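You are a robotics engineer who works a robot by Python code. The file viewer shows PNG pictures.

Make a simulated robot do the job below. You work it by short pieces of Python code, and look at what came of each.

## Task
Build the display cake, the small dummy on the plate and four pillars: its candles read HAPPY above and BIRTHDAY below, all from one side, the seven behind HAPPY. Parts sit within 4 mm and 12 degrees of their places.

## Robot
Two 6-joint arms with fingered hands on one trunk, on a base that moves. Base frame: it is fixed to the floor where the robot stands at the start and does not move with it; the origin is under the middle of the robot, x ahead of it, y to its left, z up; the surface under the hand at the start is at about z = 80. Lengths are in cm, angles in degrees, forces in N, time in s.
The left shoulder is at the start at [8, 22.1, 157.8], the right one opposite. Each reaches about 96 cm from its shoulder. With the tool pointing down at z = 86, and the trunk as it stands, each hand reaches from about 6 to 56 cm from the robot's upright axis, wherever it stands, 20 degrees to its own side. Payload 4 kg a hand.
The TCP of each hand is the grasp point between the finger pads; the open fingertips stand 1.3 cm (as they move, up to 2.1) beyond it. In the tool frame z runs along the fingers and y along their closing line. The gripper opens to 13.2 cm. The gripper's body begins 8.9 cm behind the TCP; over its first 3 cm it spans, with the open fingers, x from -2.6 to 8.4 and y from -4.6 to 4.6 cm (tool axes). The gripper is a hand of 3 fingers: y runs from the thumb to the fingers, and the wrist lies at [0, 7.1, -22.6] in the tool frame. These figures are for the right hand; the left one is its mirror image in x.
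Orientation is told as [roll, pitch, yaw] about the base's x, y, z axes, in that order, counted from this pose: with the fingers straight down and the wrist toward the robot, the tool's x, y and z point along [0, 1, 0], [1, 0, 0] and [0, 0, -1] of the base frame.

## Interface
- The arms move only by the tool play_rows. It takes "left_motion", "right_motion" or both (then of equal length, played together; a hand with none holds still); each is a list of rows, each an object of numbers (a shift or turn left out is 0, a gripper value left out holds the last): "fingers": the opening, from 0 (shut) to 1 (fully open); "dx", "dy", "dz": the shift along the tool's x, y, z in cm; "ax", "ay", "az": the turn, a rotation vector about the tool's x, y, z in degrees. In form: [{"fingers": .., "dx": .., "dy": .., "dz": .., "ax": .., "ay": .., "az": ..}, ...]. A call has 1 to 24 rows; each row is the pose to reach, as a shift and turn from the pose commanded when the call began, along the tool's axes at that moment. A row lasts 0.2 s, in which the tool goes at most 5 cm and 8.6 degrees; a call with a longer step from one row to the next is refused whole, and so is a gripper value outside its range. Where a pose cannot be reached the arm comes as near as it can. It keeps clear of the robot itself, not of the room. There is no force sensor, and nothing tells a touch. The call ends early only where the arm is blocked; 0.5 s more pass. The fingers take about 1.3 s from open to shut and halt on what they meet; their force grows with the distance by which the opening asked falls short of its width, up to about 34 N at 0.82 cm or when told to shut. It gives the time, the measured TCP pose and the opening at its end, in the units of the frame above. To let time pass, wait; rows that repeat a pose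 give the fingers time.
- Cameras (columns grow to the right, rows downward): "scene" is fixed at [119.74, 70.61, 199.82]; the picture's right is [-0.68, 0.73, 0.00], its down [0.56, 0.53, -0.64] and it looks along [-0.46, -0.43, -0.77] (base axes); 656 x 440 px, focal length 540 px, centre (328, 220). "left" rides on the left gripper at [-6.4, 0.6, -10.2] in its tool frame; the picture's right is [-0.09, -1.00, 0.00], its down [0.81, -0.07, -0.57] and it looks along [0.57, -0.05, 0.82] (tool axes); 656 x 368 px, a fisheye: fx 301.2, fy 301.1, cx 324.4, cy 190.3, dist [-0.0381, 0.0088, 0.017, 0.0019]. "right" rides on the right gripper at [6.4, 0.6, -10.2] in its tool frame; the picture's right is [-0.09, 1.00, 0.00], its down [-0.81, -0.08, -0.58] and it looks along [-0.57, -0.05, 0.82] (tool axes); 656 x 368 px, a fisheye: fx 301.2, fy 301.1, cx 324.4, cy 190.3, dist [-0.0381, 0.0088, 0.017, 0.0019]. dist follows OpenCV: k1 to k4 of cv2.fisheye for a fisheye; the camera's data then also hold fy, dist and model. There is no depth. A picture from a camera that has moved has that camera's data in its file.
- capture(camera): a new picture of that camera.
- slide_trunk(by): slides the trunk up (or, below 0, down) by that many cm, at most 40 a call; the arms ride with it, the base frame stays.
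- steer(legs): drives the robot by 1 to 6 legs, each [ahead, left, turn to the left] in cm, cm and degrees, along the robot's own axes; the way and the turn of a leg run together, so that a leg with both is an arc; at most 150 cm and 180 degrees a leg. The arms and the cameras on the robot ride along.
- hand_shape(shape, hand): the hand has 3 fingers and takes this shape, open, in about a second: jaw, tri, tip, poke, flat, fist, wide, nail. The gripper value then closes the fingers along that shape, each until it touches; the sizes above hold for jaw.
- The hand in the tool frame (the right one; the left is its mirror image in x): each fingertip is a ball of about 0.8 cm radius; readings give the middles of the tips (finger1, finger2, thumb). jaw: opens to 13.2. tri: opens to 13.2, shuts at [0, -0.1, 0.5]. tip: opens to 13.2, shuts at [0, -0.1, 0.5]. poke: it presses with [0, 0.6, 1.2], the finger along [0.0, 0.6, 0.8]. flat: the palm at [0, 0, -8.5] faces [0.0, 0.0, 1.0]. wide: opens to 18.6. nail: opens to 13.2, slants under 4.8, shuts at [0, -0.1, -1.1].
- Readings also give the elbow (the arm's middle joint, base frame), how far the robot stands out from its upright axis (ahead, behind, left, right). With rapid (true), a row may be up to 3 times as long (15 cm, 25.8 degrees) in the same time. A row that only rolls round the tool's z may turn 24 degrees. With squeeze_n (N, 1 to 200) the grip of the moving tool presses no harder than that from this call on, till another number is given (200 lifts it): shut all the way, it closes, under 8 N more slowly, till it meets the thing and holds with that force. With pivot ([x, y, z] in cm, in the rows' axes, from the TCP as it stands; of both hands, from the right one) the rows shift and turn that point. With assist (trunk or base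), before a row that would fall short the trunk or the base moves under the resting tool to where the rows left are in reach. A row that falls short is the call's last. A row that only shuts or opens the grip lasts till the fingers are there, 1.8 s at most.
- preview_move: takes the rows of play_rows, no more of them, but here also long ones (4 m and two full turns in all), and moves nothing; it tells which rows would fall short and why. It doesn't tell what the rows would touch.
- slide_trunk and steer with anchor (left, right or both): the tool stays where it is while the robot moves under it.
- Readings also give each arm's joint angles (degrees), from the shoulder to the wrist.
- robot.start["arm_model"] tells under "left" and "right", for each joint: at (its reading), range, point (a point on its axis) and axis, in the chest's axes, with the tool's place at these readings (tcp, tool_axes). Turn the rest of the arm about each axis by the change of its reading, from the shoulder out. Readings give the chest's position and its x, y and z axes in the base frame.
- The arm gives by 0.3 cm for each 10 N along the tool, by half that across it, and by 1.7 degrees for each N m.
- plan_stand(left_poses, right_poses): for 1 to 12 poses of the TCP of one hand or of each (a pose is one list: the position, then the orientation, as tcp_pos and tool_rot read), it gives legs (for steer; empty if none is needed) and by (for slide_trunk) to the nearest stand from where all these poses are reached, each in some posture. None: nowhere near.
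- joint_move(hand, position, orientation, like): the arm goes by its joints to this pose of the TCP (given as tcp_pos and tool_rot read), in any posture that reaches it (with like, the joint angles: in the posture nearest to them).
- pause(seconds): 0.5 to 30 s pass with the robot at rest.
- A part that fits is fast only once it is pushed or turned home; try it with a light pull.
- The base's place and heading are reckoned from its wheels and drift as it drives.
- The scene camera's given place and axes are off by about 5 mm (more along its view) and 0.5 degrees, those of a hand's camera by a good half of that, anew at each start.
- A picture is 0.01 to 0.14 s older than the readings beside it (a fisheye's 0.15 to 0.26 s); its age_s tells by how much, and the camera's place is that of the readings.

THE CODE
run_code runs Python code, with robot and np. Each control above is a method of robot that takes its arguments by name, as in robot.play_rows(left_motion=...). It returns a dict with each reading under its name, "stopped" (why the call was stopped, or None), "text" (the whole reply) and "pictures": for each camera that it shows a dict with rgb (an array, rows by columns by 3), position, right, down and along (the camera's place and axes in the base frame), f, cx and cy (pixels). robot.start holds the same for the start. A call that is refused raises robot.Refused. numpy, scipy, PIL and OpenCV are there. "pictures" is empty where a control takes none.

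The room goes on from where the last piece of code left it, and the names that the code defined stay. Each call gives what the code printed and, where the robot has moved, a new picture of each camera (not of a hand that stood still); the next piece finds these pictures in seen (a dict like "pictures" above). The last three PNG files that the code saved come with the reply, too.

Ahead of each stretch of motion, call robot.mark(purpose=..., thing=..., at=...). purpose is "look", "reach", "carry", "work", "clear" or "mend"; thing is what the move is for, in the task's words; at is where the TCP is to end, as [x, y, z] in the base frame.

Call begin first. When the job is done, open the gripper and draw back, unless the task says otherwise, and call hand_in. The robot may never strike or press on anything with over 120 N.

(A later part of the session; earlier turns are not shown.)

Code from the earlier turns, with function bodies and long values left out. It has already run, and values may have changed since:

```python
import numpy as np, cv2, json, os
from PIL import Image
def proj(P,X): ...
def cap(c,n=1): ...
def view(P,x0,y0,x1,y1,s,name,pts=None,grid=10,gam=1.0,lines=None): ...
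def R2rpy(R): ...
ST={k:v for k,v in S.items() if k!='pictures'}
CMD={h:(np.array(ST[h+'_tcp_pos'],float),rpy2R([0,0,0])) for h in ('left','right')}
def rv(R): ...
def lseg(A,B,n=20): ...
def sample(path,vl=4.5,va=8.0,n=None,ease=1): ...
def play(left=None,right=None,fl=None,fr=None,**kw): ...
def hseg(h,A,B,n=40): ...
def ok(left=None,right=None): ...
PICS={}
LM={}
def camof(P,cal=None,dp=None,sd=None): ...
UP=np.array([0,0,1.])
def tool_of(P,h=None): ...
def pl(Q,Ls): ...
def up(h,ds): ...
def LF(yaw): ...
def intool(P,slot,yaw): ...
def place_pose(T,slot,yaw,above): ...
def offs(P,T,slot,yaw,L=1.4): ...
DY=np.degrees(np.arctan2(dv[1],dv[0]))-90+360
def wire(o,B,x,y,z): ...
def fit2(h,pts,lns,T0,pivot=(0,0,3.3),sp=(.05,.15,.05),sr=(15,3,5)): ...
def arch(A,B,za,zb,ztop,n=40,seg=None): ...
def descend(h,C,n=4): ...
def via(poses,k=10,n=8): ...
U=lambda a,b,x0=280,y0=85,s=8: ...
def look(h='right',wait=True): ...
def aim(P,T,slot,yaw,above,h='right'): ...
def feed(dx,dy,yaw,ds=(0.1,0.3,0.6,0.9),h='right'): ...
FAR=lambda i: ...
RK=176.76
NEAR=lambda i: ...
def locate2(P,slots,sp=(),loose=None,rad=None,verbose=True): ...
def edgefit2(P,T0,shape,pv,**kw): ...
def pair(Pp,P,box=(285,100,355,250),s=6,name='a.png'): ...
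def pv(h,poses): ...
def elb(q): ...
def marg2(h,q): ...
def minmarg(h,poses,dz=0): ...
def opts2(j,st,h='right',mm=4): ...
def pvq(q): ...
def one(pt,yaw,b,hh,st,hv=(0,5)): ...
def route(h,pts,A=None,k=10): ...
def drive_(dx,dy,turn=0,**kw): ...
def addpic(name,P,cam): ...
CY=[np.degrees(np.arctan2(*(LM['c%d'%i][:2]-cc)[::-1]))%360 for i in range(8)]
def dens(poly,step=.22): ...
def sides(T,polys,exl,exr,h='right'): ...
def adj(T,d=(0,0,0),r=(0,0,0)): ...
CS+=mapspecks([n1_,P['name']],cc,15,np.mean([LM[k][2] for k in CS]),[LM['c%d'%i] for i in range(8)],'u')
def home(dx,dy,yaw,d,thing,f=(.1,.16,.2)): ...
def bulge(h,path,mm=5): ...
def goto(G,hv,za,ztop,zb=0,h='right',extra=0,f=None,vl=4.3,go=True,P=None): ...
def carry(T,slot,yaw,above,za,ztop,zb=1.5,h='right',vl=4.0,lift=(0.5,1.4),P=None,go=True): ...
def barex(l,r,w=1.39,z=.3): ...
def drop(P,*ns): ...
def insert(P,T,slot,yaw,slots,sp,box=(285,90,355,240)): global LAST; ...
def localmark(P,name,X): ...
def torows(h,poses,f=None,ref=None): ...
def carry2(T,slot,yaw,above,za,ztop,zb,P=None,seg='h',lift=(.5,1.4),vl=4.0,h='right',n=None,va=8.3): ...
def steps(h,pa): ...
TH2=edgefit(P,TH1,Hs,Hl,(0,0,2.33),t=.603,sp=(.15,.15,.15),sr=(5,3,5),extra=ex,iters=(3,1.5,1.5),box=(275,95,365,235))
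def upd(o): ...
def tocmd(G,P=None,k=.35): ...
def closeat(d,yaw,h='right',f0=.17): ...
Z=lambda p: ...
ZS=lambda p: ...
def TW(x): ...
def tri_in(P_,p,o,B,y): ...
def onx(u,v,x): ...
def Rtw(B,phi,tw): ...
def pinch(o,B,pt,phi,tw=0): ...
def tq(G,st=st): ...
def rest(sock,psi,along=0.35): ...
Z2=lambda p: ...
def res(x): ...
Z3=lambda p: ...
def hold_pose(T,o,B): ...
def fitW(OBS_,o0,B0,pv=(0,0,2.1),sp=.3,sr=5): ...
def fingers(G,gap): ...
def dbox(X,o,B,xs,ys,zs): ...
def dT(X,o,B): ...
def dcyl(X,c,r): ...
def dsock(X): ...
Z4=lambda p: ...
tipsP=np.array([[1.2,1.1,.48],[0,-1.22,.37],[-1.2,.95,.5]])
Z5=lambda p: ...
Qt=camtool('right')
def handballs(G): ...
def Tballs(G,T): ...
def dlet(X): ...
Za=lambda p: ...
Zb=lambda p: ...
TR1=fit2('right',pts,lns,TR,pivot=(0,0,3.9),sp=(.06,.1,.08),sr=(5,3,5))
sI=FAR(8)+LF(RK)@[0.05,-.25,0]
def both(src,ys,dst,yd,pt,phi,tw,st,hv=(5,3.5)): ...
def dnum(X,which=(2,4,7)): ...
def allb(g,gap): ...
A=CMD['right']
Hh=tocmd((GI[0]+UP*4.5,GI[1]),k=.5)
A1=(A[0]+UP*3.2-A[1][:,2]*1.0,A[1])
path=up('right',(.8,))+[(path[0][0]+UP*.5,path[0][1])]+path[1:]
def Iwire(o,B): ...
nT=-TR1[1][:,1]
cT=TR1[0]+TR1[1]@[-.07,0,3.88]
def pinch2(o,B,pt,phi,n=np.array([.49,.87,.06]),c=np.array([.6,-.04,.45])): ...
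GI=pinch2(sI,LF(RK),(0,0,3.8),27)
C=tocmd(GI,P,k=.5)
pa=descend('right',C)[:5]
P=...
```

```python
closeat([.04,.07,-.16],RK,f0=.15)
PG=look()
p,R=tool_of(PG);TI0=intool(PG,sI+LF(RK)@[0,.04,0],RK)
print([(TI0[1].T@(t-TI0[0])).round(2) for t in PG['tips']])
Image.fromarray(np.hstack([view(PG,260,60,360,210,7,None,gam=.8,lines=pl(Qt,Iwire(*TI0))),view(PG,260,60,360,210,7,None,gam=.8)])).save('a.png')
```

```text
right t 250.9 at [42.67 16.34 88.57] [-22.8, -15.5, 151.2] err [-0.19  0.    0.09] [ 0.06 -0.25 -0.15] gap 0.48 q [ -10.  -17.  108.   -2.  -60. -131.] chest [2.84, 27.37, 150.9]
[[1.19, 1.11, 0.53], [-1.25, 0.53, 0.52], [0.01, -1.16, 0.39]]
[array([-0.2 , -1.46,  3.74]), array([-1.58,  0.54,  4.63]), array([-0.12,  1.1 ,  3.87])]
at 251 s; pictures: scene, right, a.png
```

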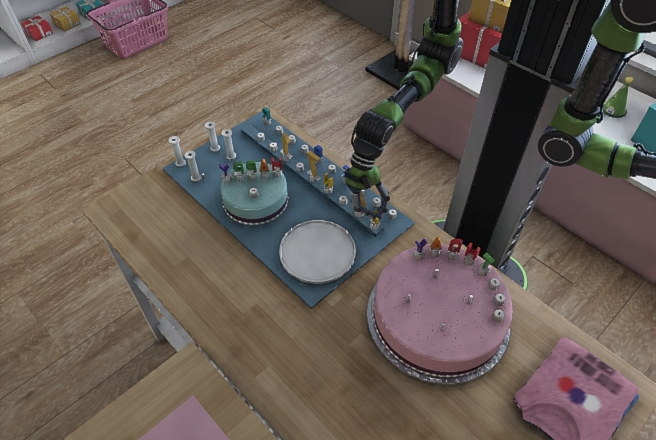

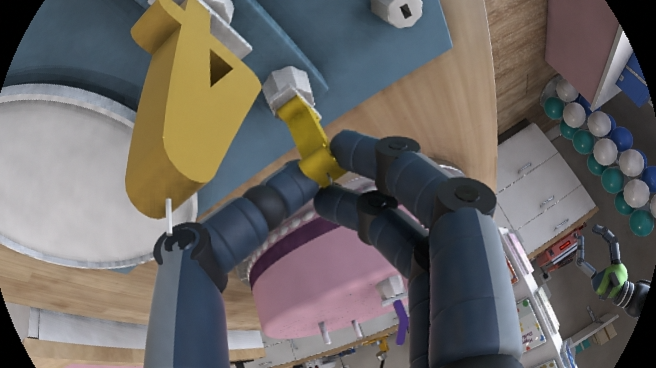

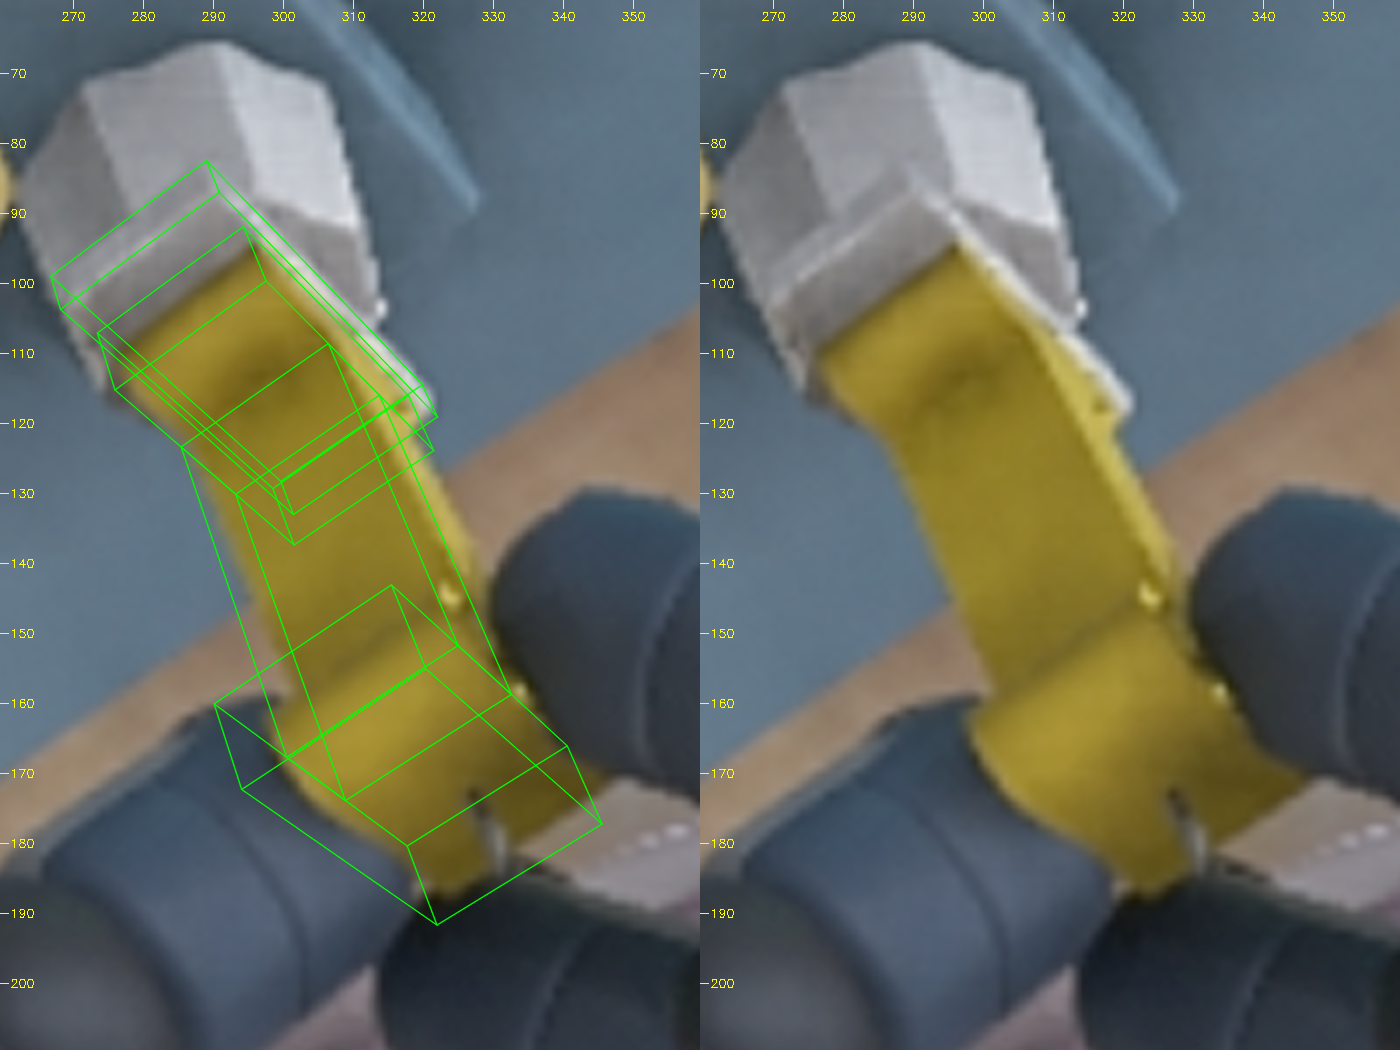

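```python
Z6=lambda p:U(*p,260,60,7)
def Ifit(T0,pp,ll,sp=(.1,.2,.1),sr=(6,2,6),Z=Z6):
    M=[(1.39,-.645,.08),(1.39,-.645,.45),(1.39,.645,.45),(-1.39,-.645,.45),(0,0,4.4)]
    pts=[(m,Z(p),.7,.7) for m,p in zip(M,pp) if p is not None]
    lns=[((a,b,1.2),(a,b,3.7),Z(p),.45) for (a,b),p in ll]
    return fit2('right',pts,lns,T0,pivot=(0,0,3.8),sp=sp,sr=sr)
TI=Ifit(TI0,[(208,165),(222,195),(78,322),(433,408),(472,790)],[((.32,.6),(225,530)),((.32,.6),(295,690)),((.32,-.6),(345,355)),((.32,-.6),(425,540)),((-.32,-.6),(470,540))])
print([(TI[1].T@(t-TI[0])).round(2) for t in PG['tips']],-TI[1][:,1])
view(PG,260,60,360,210,7,'a.png',gam=.8,lines=pl(Qt,Iwire(*TI)))
A=CMD['right'];Hh=tocmd(place_pose(TI,LM['c1'],CY[1],3.6),PICS['R78'],k=.5)
path=up('right',(.5,1.4))+sample(bulge('right',arch((A[0]+UP*1.4,A[1]),Hh,8,1.0,104)),4,7.5)
for g in path: print(g[0],dsock(Tballs(g,TI)).round(1),dlet(Tballs(g,TI)).round(1),dlet(allb(g,.4)).round(1),dnum(allb(g,.4)).round(1),tq(g))
print(ok(right=path))
```

```text
fit [-0.15 -0.14 -0.07  2.27 -0.9   1.27] res [-0.3  0.1 -0.1  0.1 -1.4 -0.4  1.4  0.3 -0.9  0.5  0.2 -0.2 -0.3  1.5 -0.6]
[array([-0.08, -1.32,  3.87]), array([-1.4 ,  0.75,  4.69]), array([0.06, 1.25, 3.89])] [0.52 0.85 0.08]
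bulge 0 margin 5.6
[42.86 16.34 88.98] 15.1 15.7 14.7 1.3 [-10, -17, 108, -2, -60, -131] m39
[42.86 16.34 89.88] 15.1 15.6 14.6 1.7 [-10, -17, 110, -2, -62, -131] m37
[42.86 16.34 91.82] 15.1 15.5 14.6 1.7 [-10, -17, 113, -2, -65, -131] m34
[42.86 16.34 95.7 ] 15.1 15.5 14.6 3.2 [-10, -16, 119, -2, -72, -131] m27
[42.92 17.47 99.34] 14.5 14.4 13.9 6.6 [-12, -15, 124, -4, -78, -128] m22
[ 43.05  20.06 102.2 ] 13.2 12.0 12.5 10.4 [-18, -13, 127, -8, -84, -119] m19
[ 43.24  23.54 103.79] 11.4 9.2 10.7 13.6 [-26, -10, 128, -14, -90, -109] m19
[ 43.45  27.4  104.  ] 9.0 6.0 8.5 15.9 [-33, -7, 125, -19, -93, -99] m21
[ 43.65  31.28 104.  ] 7.4 3.5 6.9 18.2 [-40, -4, 122, -24, -97, -89] m17
[ 43.86  35.15 104.  ] 6.7 1.7 6.3 20.7 [-45, 1, 117, -27, -101, -80] m14
[ 44.07  39.02 104.  ] 6.8 2.2 6.3 23.8 [-50, 5, 112, -29, -104, -72] m10
[ 44.27  42.89 104.  ] 7.3 3.5 6.7 27.2 [-54, 10, 105, -31, -107, -64] m7
[ 44.48  46.76 103.94] 7.2 3.7 6.7 30.7 [-58, 15, 98, -32, -109, -56] m5
[ 44.68  50.52 103.08] 6.0 3.0 6.2 33.8 [-60, 21, 89, -31, -110, -47] m5
[ 44.86  53.78 101.03] 3.7 4.3 5.8 36.2 [-62, 25, 78, -30, -108, -39] m7
[44.91 54.77 99.4 ] 2.1 5.2 4.9 36.8 [-63, 27, 73, -29, -105, -35] m9
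right 16 rows (5.8, 13) every row is in reach
True
at 251 s; pictures: scene, a.png
```

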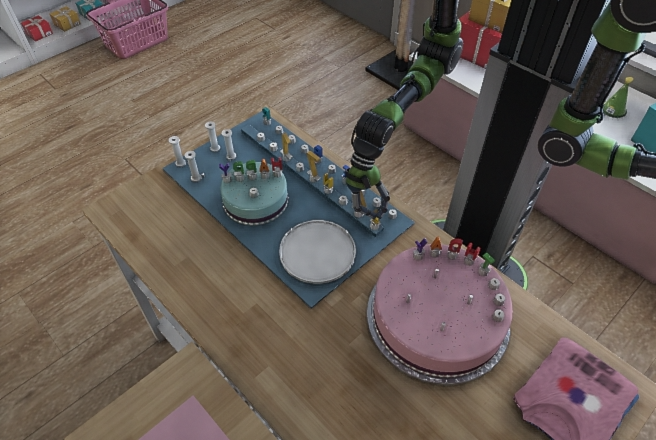

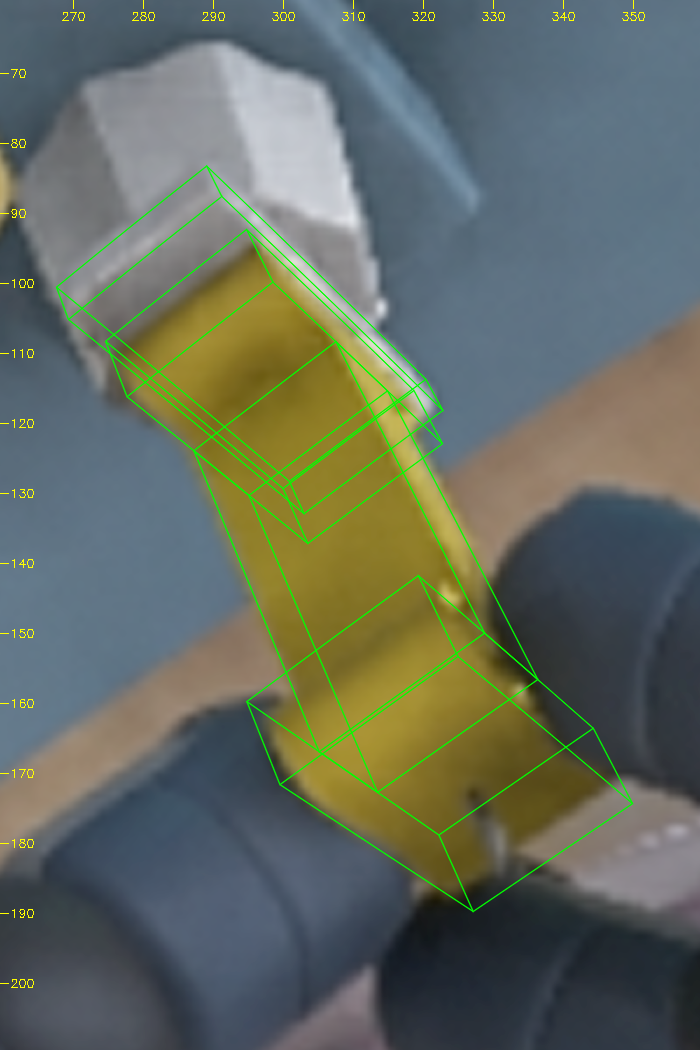

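```python
robot.mark(purpose='carry',thing='I candle',at=[float(x) for x in place_pose(TI,LM['c1'],CY[1],0)[0]])
play(right=path)
P=look();locate2(P,[],CS,.25);LAST=P
offs(P,TI,LM['c1'],CY[1])
Image.fromarray(np.hstack([view(P,260,60,360,210,7,None,gam=.8,lines=pl(Qt,Iwire(*TI))+pl(camof(P),wire(LM['c1'],LF(CY[1]),(-.41,.41),(-.22,.22),(0,0)))),view(P,260,60,360,210,7,None,gam=.8)])).save('a.png')
S=addpic('S24',cap('scene',6),'scene');p,R=tool_of(P)
Image.fromarray(np.hstack([view(S,488,268,518,308,20,None,gam=.7,lines=pl(camof(S),Iwire(p+R@TI[0],R@TI[1]))+pl(camof(S),wire(LM['c1'],LF(CY[1]),(-.41,.41),(-.22,.22),(0,0)))),view(S,488,268,518,308,20,None,gam=.7)])).save('c.png')
```

```text
right t 255.2 at [45.09 54.72 99.53] [-22.4, -18.0, 101.4] err [ 0.18 -0.05  0.13] [-0.08  0.06 -0.16] gap 0.35 q [ -62.   27.   74.  -30. -106.  -35.] chest [2.86, 27.4, 150.82]
R83 specks 26 marks 26 rms 0.15 DP [-0.03  0.2  -0.01  0.    0.06 -0.06] sd [0.03 0.04 0.04]
base [-0.09  0.14  3.6 ] tip [-0.08  0.14  2.2 ] turn [-0.04 -0.21  0.14]
at 256 s; pictures: scene, right, a.png, c.png
```

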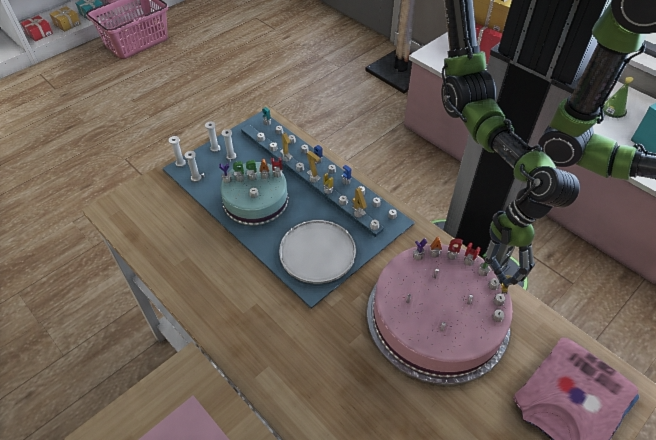

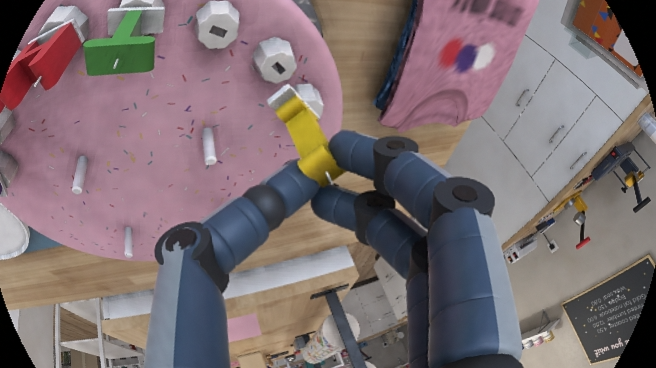

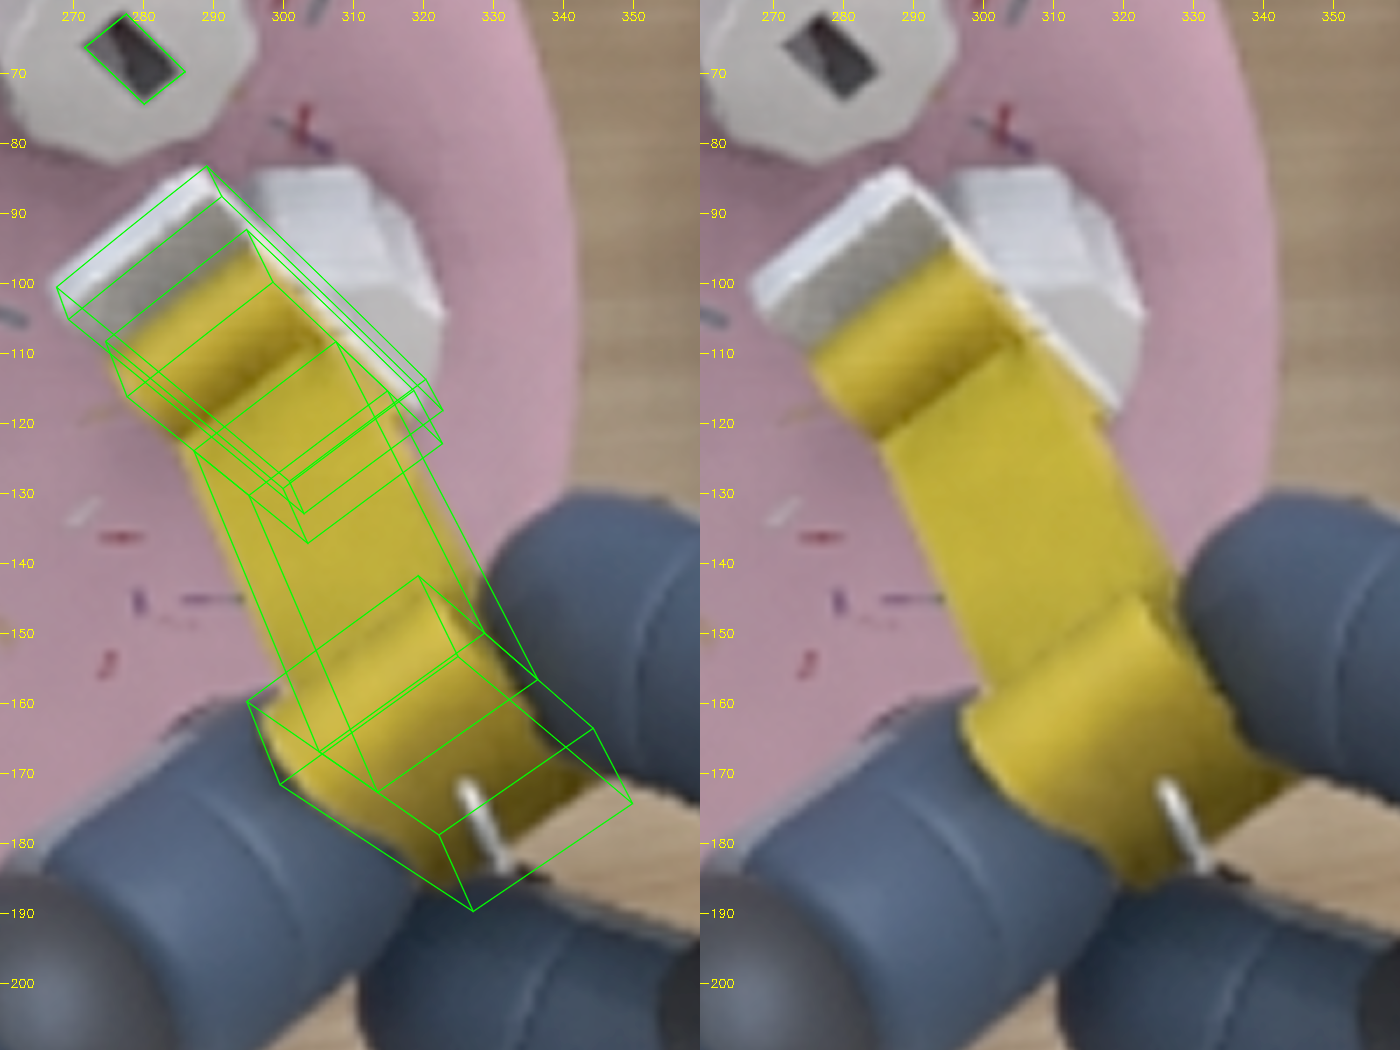

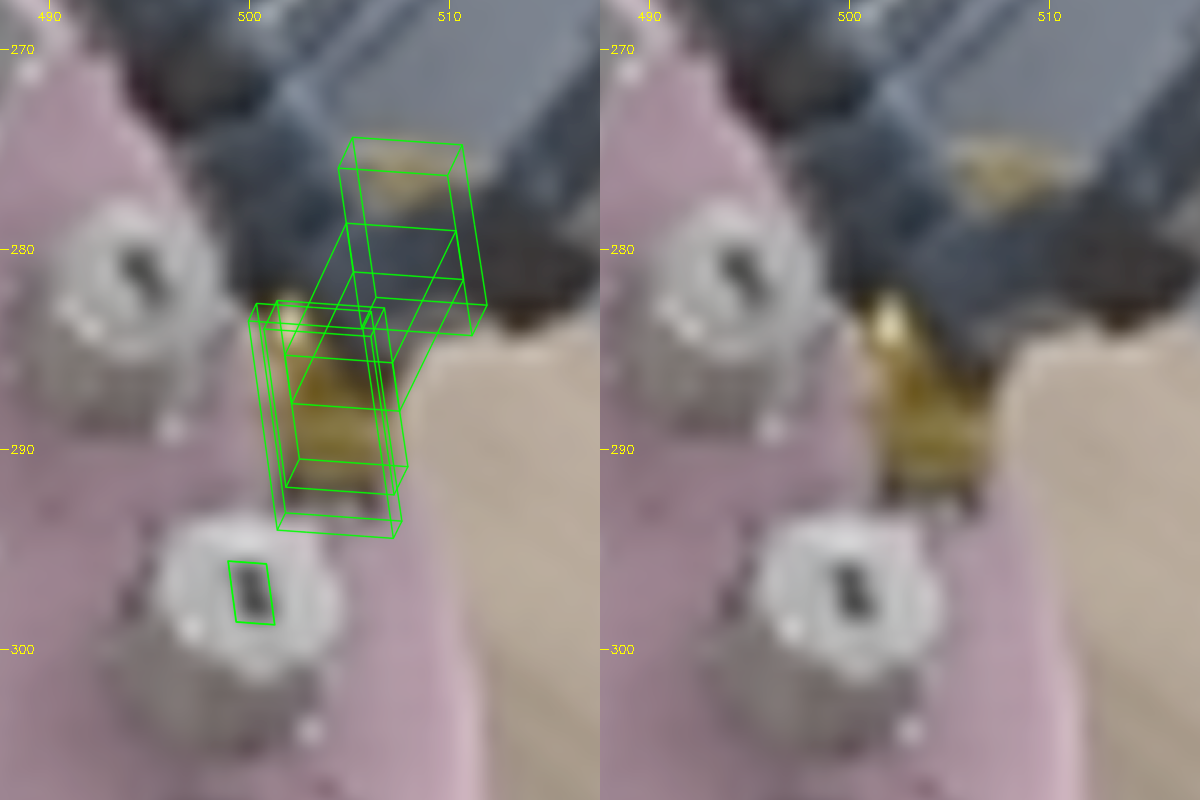

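```python
TI1=Ifit(TI,[(198,160),(215,195),(68,320),(423,415),(462,785)],[((.32,.6),(215,530)),((.32,.6),(288,690)),((-.32,-.6),(402,430)),((-.32,-.6),(470,555))],sp=(.05,.1,.05),sr=(4,3,4))
offs(P,TI1,LM['c1'],CY[1])
def gapok(): 
    g=ST['right_finger_gap'];t=np.array(ST['right_fingertips']);d=np.linalg.norm(t[0]-t[2]);print('pinch span',d.round(2));return d>2.25
aim(P,TI1,LM['c1'],CY[1],1.95)
P0=P;P=look();locate2(P,[],CS,.15);LAST=P;gapok()
o,M=offs(P,TI1,LM['c1'],CY[1])
Image.fromarray(np.hstack([view(P,260,60,360,210,7,None,gam=.8,lines=pl(Qt,Iwire(*TI1)+wire(*TI1,(-.36,.36),(-.18,.18),(-1.4,.08)))+pl(camof(P),wire(LM['c1'],LF(CY[1]),(-.41,.41),(-.22,.22),(0,0)))),view(P,260,60,360,210,7,None,gam=.8)])).save('a.png')
```

```text
fit [ 0.03 -0.   -0.03  1.09 -0.01 -1.55] res [ 0.2  0.6  0.  -0.1 -1.2 -0.5  0.8 -0.2  0.2  0.3  0.6  0.3 -0.5 -0.4]
base [-0.06  0.21  3.58] tip [-0.05  0.24  2.18] turn [ 1.05 -0.22 -1.41]
move [-0.13  0.07 -1.63] [0.96 0.48 1.41]
right t 256.7 at [44.76 55.04 97.96] [-22.2, -19.0, 102.7] err [-0.02  0.2   0.19] [-0.1  -0.02 -0.2 ] gap 0.38 q [ -62.   26.   72.  -29. -103.  -35.] chest [2.86, 27.43, 150.82]
R84 specks 22 marks 22 rms 0.21 DP [ 0.02  0.15 -0.09  0.06  0.06  0.07] sd [0.03 0.03 0.04]
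pinch span 2.49
base [ 0.09 -0.13  2.  ] tip [ 0.09 -0.13  0.6 ] turn [0.04 0.06 0.02]
at 257 s; pictures: scene, right, a.png
```

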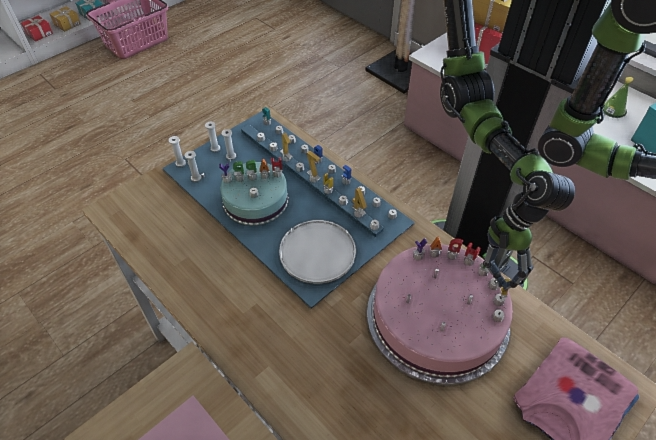

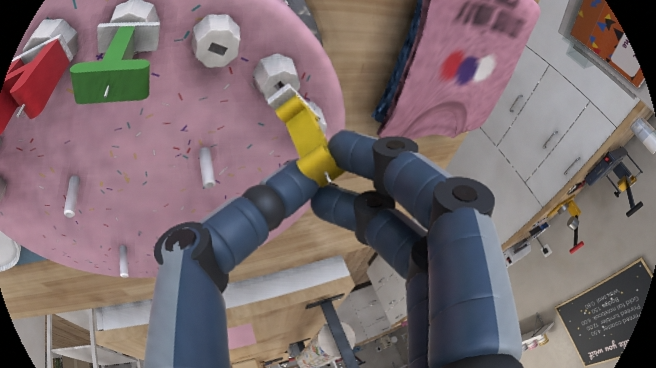

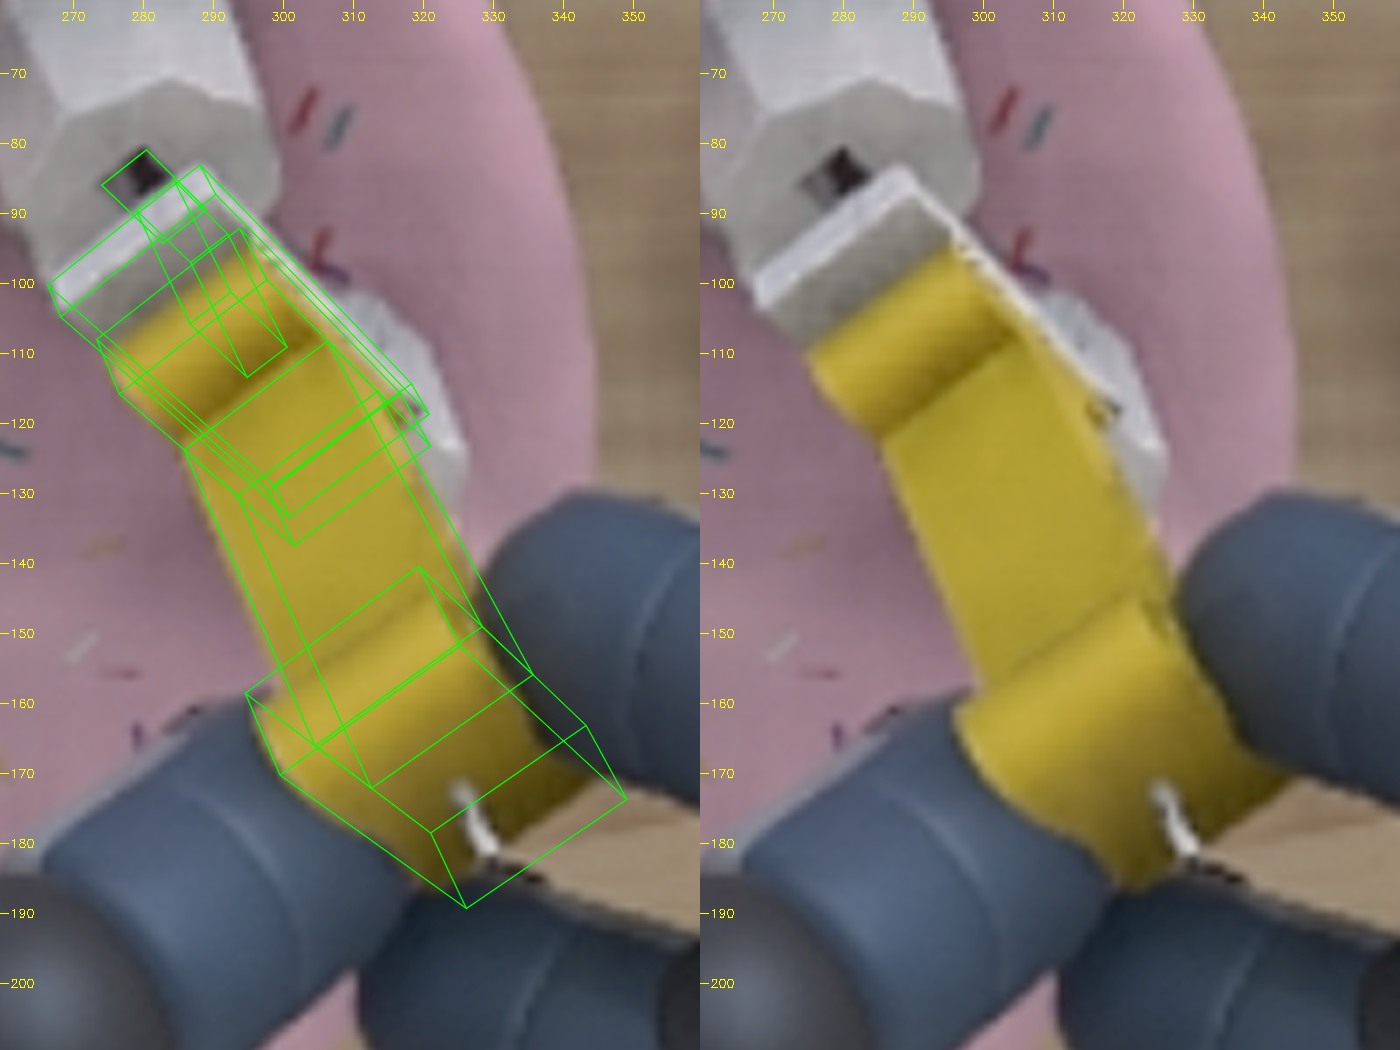

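```python
P1=P
feed(-.06,.11,CY[1],np.array([.05,.25,.5,.72,.92,1.08]))
P=look();locate2(P,[],CS,.12);LAST=P;gapok()
o,M=offs(P,TI1,LM['c1'],CY[1])
pair(P1,P,(255,60,355,200),6)
```

```text
right t 258.8 at [44.76 54.94 96.87] [-22.2, -19.0, 102.7] err [-0.13  0.15  0.18] [-0.1  -0.02 -0.2 ] gap 0.38 q [ -62.   26.   71.  -28. -101.  -35.] chest [2.86, 27.43, 150.82]
R85 specks 23 marks 23 rms 0.19 DP [ 0.02  0.09 -0.07 -0.02  0.03  0.01] sd [0.03 0.03 0.03]
pinch span 2.49
base [ 0.09 -0.09  0.95] tip [ 0.08 -0.09 -0.45] turn [0.04 0.08 0.01]
at 259 s; pictures: scene, right, a.png
```

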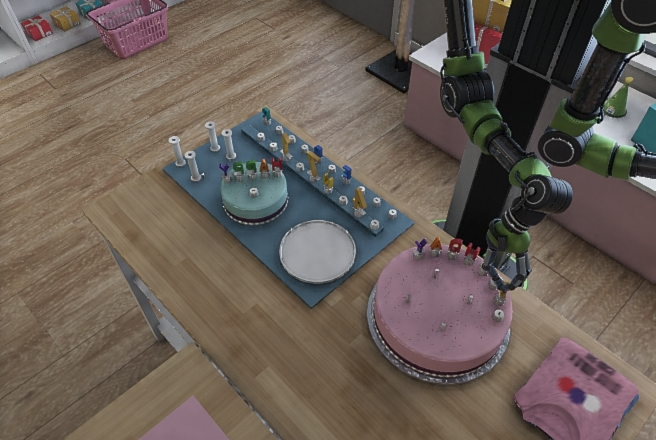

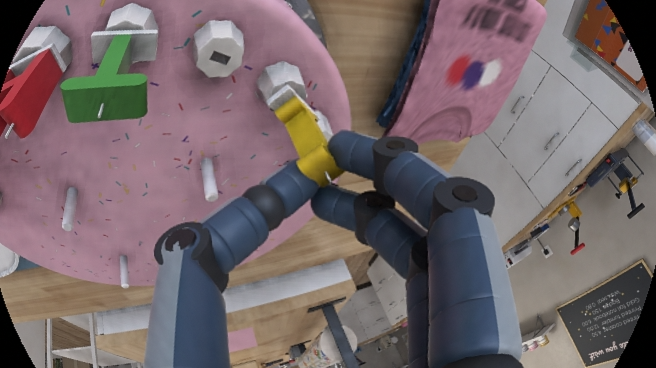

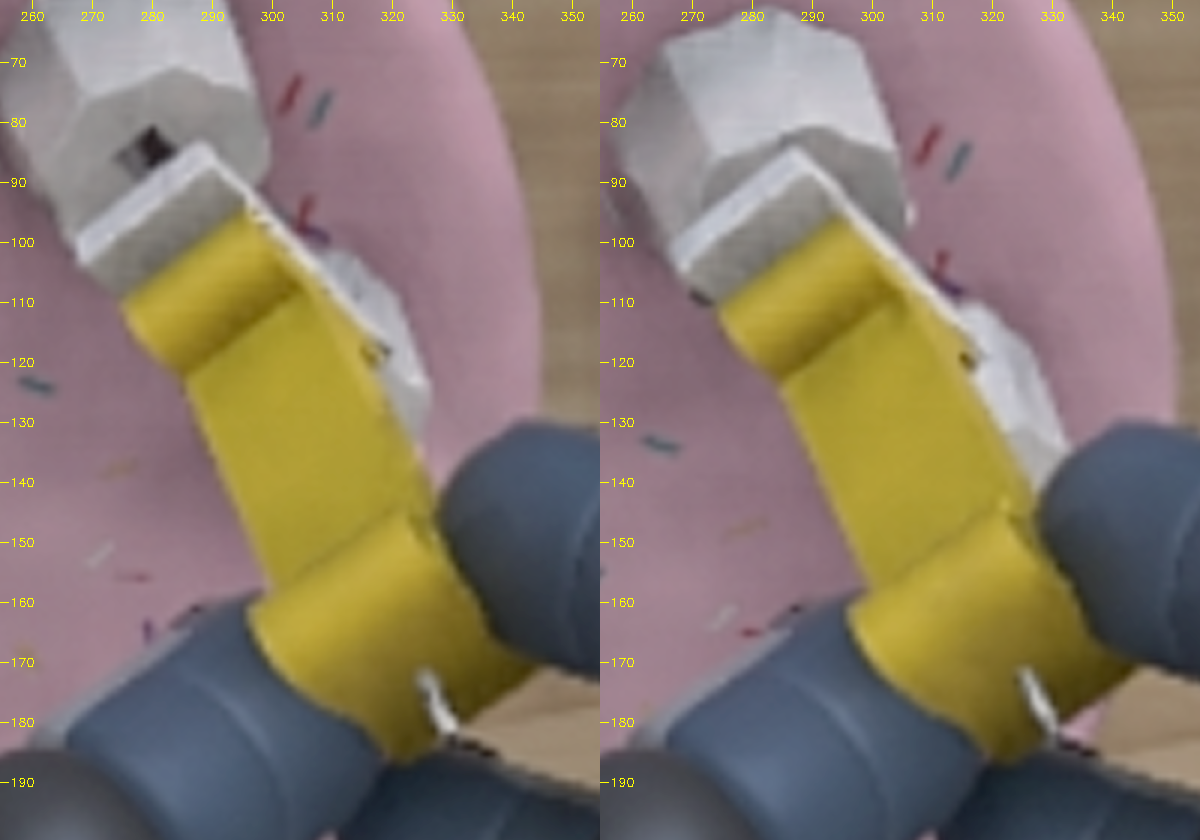

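```python
home(-.05,.06,CY[1],o[2]+.08,'I candle',f=(.07,.14,.2))
P=look();locate2(P,[],CS,.12);LAST=P
Image.fromarray(np.hstack([view(P,255,60,355,200,6,None,gam=.8,lines=pl(camof(P),Iwire(LM['c1'],LF(CY[1])))),view(P,255,60,355,200,6,None,gam=.8)])).save('a.png')
DONE=['c1','c3','c4','c5','c6','c7']
sR=NEAR(0);sB=NEAR(4)
for st in [(2.67,27.16,-.8,150.8),(2.9,32,-.8,150.8)]:
    print(st)
    for fl in (0,180):
        for tw in (0,28,-28):
            for phi in (-20,-8,8,20):
                r=both(sR,RK+fl,LM['c2'],CY[2]+fl,(0,0,3.0),phi,tw,st)
                if not any(x[0]=='-' for x in r): print('  R',fl,tw,phi,r)
```

```text
right t 260.3 at [44.84 54.9  95.89] [-22.3, -18.9, 102.9] err [-0.13  0.13  0.23] [-0.18 -0.14 -0.03] gap 0.36 q [ -62.   26.   69.  -28. -100.  -34.] chest [2.85, 27.42, 150.83]
right t 261.9 at [44.82 54.9  95.82] [-22.2, -19.0, 102.8] err [-0.15  0.13  0.16] [-0.1  -0.02 -0.1 ] gap 2.72 q [ -62.   26.   69.  -28. -100.  -34.] chest [2.86, 27.43, 150.82]
R86 specks 22 marks 22 rms 0.18 DP [ 0.06  0.19 -0.05 -0.04 -0.01 -0.06] sd [0.02 0.03 0.03]
(2.67, 27.16, -0.8, 150.8)
  R 0 0 -8 ['29(100)', '34(106)', '14(-87)', '13(-92)']
  R 0 0 8 ['22(105)', '28(111)', '23(-82)', '19(-86)']
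  R 0 0 20 ['13(105)', '20(113)', '30(-75)', '26(-79)']
  R 0 28 8 ['27(134)', '32(139)', '10(-59)', '5(-63)']
  R 0 28 20 ['21(136)', '26(141)', '16(-54)', '11(-58)']
  R 0 -28 -20 ['30(74)', '32(79)', '12(-116)', '17(-120)']
  R 0 -28 -8 ['25(77)', '24(83)', '22(-114)', '25(-117)']
  R 0 -28 8 ['15(79)', '16(86)', '30(-106)', '33(-110)']
  R 180 0 -8 ['10(-57)', '2(-63)', '22(80)', '17(84)']
  R 180 0 8 ['14(-49)', '6(-55)', '14(85)', '12(90)']
  R 180 28 20 ['10(-20)', '2(-24)', '12(114)', '16(118)']
  R 180 -28 -20 ['10(-88)', '12(-93)', '14(52)', '10(56)']
  R 180 -28 -8 ['19(-83)', '15(-88)', '9(57)', '4(60)']
(2.9, 32, -0.8, 150.8)
  R 0 0 -20 ['28(92)', '33(97)', '12(-95)', '7(-100)']
  R 0 0 -8 ['24(97)', '29(102)', '14(-93)', '10(-97)']
  R 0 0 8 ['15(100)', '21(107)', '22(-86)', '18(-90)']
  R 0 28 8 ['21(130)', '26(135)', '7(-64)', '3(-67)']
  R 0 28 20 ['12(130)', '19(137)', '14(-58)', '10(-62)']
  R 0 -28 -20 ['25(71)', '30(76)', '21(-122)', '18(-125)']
  R 0 -28 -8 ['19(73)', '25(79)', '28(-118)', '24(-122)']
  R 0 -28 8 ['0(68)', '13(80)', '35(-110)', '35(-113)']
  R 180 0 8 ['13(-49)', '11(-55)', '11(87)', '6(91)']
  R 180 0 20 ['19(-41)', '15(-47)', '10(88)', '4(93)']
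  R 180 28 8 ['7(-26)', '3(-31)', '24(112)', '20(115)']
  R 180 28 20 ['15(-20)', '6(-25)', '20(116)', '15(119)']
  R 180 -28 -8 ['11(-81)', '18(-88)', '3(57)', '0(60)']
at 262 s; pictures: scene, right, a.png
```

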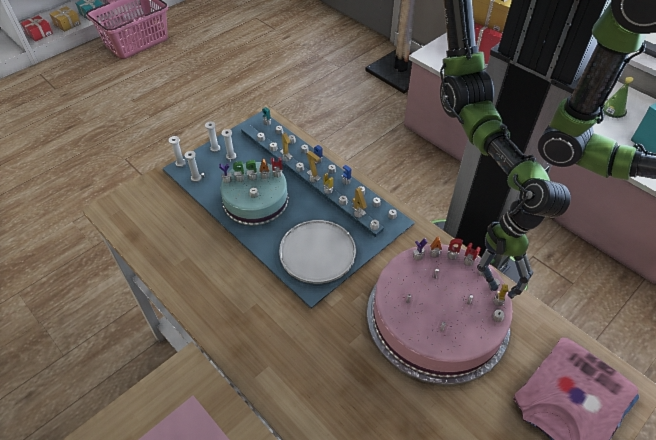

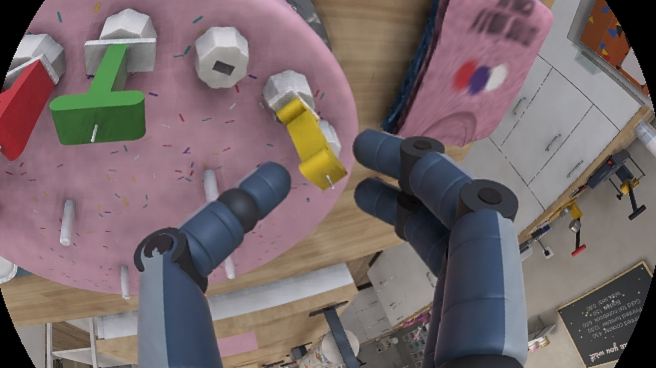

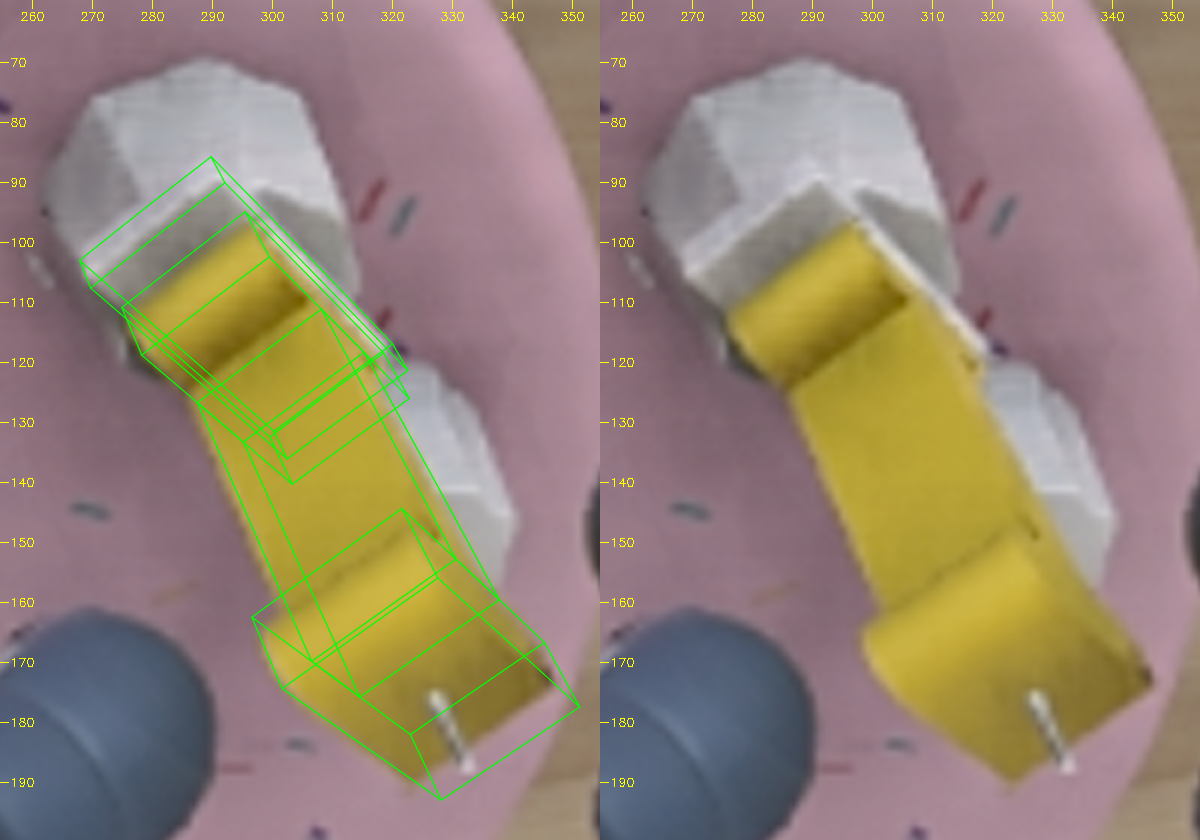

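```python
def face(Pn,o,yaw,side,xr=(-2,2),zr=(-.3,5.2),s=80,gam=.8):
    P_=PICS[Pn];Q_=camof(P_);B=LF(yaw)
    xs=np.arange(xr[0],xr[1],1/s);zs=np.arange(zr[1],zr[0],-1/s);X,Z_=np.meshgrid(xs,zs)
    W=o+X.reshape(-1,1)*B[:,0]+Z_.reshape(-1,1)*UP+side*.6*B[:,1];uv_=proj(Q_,W).astype(np.float32).reshape(*X.shape,2)
    im=cv2.remap(P_['rgb'],uv_[...,0],uv_[...,1],cv2.INTER_CUBIC);im=np.ascontiguousarray((255*(im/255.)**gam).astype(np.uint8))
    for x in np.arange(np.ceil(xr[0]),xr[1]): cv2.line(im,(int((x-xr[0])*s),0),(int((x-xr[0])*s),im.shape[0]),(255,255,0),1)
    for z in np.arange(np.ceil(zr[0]),zr[1]): cv2.line(im,(0,int((zr[1]-z)*s)),(im.shape[1],int((zr[1]-z)*s)),(255,255,0),1)
    cv2.putText(im,Pn,(4,16),0,.6,(255,255,255),1);return im
def bestpics(o,yaw,n=6,h=2.4):
    out=[]
    for k,P_ in PICS.items():
        if P_.get('cam')!='right': continue
        Q_=camof(P_);c=o+UP*h;d=Q_['position']-c;u,v=proj(Q_,c)
        if 25<u<630 and 25<v<345 and -d@Q_['along']>0 and not(125<u<535 and v>125): out.append((abs(d@LF(yaw)[:,1])/np.linalg.norm(d)**2,k,int(np.sign(d@LF(yaw)[:,1]))))
    return sorted(out,reverse=True)[:n]
rows=[]
for o,y in ((NEAR(0),RK),(NEAR(4),RK)):
    b=bestpics(o,y,4);print(b);rows.append(np.hstack([face(k,o,y,s) for _,k,s in b]))
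b=[x for x in bestpics(LM['d2'],DY,30) if int(x[1][1:])>40][:4];print(b);rows.append(np.hstack([face(k,LM['d2'],DY,s) for _,k,s in b]))
w=min(r.shape[1] for r in rows);Image.fromarray(np.vstack([r[:,:w] for r in rows])).save('a.png')
```

```text
[(np.float64(0.020659465596193062), 'R53', 1), (np.float64(0.020176776380122784), 'R52', 1), (np.float64(0.020062575675172407), 'R46', 1), (np.float64(0.019987333058260785), 'R9', 1)]
[(np.float64(0.01713974764748263), 'R20', 1), (np.float64(0.01584595911777885), 'R17', 1), (np.float64(0.015588449475807028), 'R19', 1), (np.float64(0.009811035494159152), 'R37', -1)]
[(np.float64(0.03056209780753351), 'R54', -1)]
at 262 s; pictures: a.png
```

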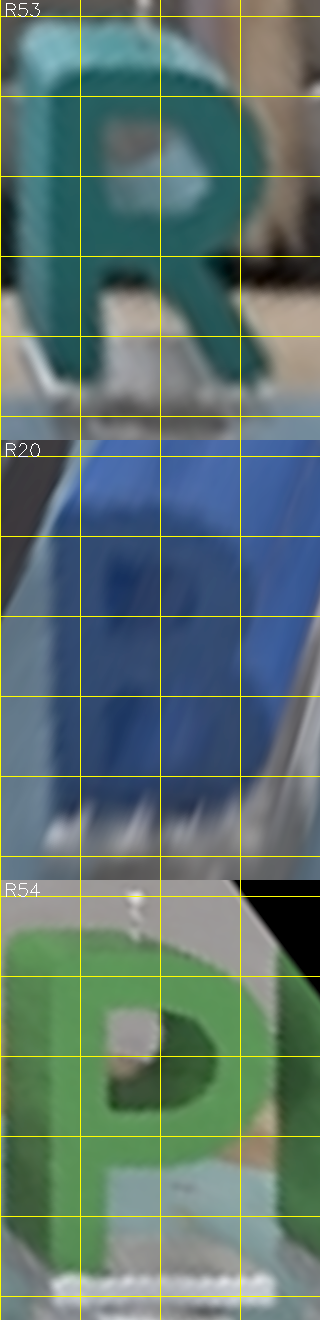

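```python
sR=NEAR(0)+LF(RK)@[0.05,-.18,0]
def rev(B): return B@np.diag([-1.,-1,1])
for phi in (0,3,6,9):
    GR=pinch(sR,rev(LF(RK)),(.08,-.12,3.07),phi);GP=pinch(LM['c2'],rev(LF(CY[2])),(.08,-.12,3.07),phi)
    print(phi,tq(GR),tq((GR[0]+UP*4,GR[1])),'|',tq(GP),tq((GP[0]+UP*4,GP[1])),dlet(fingers(GP,.7)).round(2),dlet(fingers(GP,2.3)).round(2),dlet(handballs(GP)).round(1))
GR=pinch(sR,rev(LF(RK)),(.08,-.12,3.07),6);A=CMD['right'];Hh=tocmd((GR[0]+UP*4,GR[1]),PICS['R54'],k=.3)
path=up('right',(.8,))+sample(bulge('right',arch((A[0]+UP*.8,A[1]),Hh,4.5,2,101,seg=lambda a,b,n:hseg('right',a,b,n))),4.6,8)
for g in path: print(g[0],R2rpy(g[1]).round(0),dlet(allb(g,2.7)).round(1),dnum(allb(g,2.7)).round(1),tq(g))
print(ok(right=path))
```

```text
0 [57, 27, 52, -33, -103, -55] m12 [57, 25, 62, -34, -109, -59] m5 | [-50, 31, 59, 40, -96, 84] m19 [-50, 31, 66, 41, -101, 88] m13 0.7 1.09 7.4
3 [56, 24, 55, -34, -102, -53] m12 [56, 23, 65, -35, -109, -58] m6 | [-50, 34, 55, 40, -97, 85] m18 [-50, 33, 63, 40, -102, 89] m12 0.71 1.1 7.2
6 [55, 23, 58, -35, -102, -51] m13 [55, 21, 68, -36, -108, -56] m7 | [-50, 37, 50, 39, -97, 85] m15 [-50, 36, 58, 40, -103, 90] m12 0.72 1.1 6.9
9 [54, 21, 61, -36, -101, -49] m14 [54, 19, 70, -37, -107, -54] m8 | [-51, 40, 44, 39, -97, 86] m13 [-50, 38, 53, 40, -103, 91] m11 0.73 1.11 6.6
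bulge 15 margin -12.2
[44.97 54.77 96.46] [-22. -19. 103.] 0.2 35.5 [-62, 26, 70, -28, -100, -34] m14
[44.97 54.77 98.72] [-22. -19. 103.] 1.4 36.0 [-62, 26, 73, -28, -104, -36] m11
[ 45.81  51.69 100.76] [-21. -18.  97.] 3.4 33.7 [-60, 25, 79, -29, -110, -36] m4
[ 47.12  47.35 100.84] [-21. -16.  89.] 5.6 29.9 [-57, 22, 83, -30, -115, -33] m0
[ 48.44  43.02 100.96] [-20. -15.  83.] 6.0 26.3 [-54, 20, 87, -30, -119, -32] m-4
[ 49.7   38.67 101.  ] [-19. -14.  77.] 4.2 22.8 [-50, 18, 90, -30, -122, -32] m-7
[ 50.84  34.29 101.  ] [-18. -13.  72.] 3.5 19.5 [-45, 16, 93, -31, -124, -33] m-9
[ 51.8   29.86 101.  ] [-18. -12.  67.] 4.6 16.5 [-40, 14, 95, -31, -126, -34] m-10
[ 52.59  25.4  101.  ] [-17. -11.  63.] 6.9 14.0 [-35, 13, 98, -32, -127, -36] m-11
[ 53.13  20.91 101.  ] [-16. -11.  59.] 10.4 12.0 [-30, 11, 100, -33, -127, -39] m-12
[ 53.45  16.39 101.  ] [-16. -10.  55.] 14.2 10.8 [-25, 10, 102, -34, -128, -41] m-12
[ 53.47  11.86 101.  ] [-15.  -9.  51.] 18.0 10.7 [-19, 8, 103, -35, -127, -44] m-12
[ 53.22   7.34 101.  ] [-15.  -9.  48.] 21.2 10.7 [-13, 7, 105, -36, -127, -47] m-11
[ 52.68   2.85 101.  ] [-14.  -8.  45.] 24.7 11.7 [-7, 6, 106, -36, -126, -51] m-11
[ 51.85  -1.6  101.  ] [-14.  -8.  41.] 28.4 10.4 [-1, 6, 107, -37, -125, -54] m-10
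[ 50.67  -5.98 101.  ] [-13.  -7.  38.] 32.2 9.1 [5, 6, 107, -38, -124, -57] m-9
[ 49.22 -10.26 101.  ] [-13.  -6.  35.] 36.0 8.3 [11, 5, 107, -39, -123, -61] m-8
[ 47.5  -14.45 101.  ] [-12.  -6.  31.] 39.8 8.1 [18, 6, 107, -39, -122, -64] m-7
[ 45.5  -18.51 101.  ] [-12.  -5.  27.] 43.6 6.7 [24, 6, 106, -40, -122, -66] m-6
[ 43.28 -22.46 100.99] [-11.  -4.  23.] 47.4 6.4 [30, 8, 105, -41, -121, -68] m-5
[ 40.86 -26.29 100.87] [-10.  -4.  18.] 51.2 6.5 [36, 9, 102, -41, -120, -70] m-5
[ 38.32 -29.99 100.29] [-9. -3. 13.] 54.9 7.3 [42, 11, 99, -41, -120, -70] m-4
[ 35.85 -33.43  98.74] [-8. -2.  7.] 58.3 9.2 [47, 14, 93, -40, -118, -68] m-3
[ 33.76 -36.36  96.02] [-7. -1.  2.] 61.1 11.4 [51, 16, 84, -39, -115, -64] m0
[ 32.24 -38.58  92.4 ] [-6. -0. -2.] 63.2 11.0 [55, 19, 74, -37, -111, -59] m3
[ 31.93 -39.04  90.23] [-6. -0. -3.] 63.6 10.0 [55, 20, 69, -36, -108, -56] m6
right 26 rows (-12.2, 10) right hand would fall short: row 3, 4, 5, 6, 7, 8, 9, 10, 11, 12, 13 (row 3: joint 5 at its end (1 is at the shoulder); short by 9.1 cm and 13.0 degrees; another posture of the arm reaches the last pose; with assist the robot looks for a place from which the rows are in reach)
False
at 262 s; pictures: scene
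```

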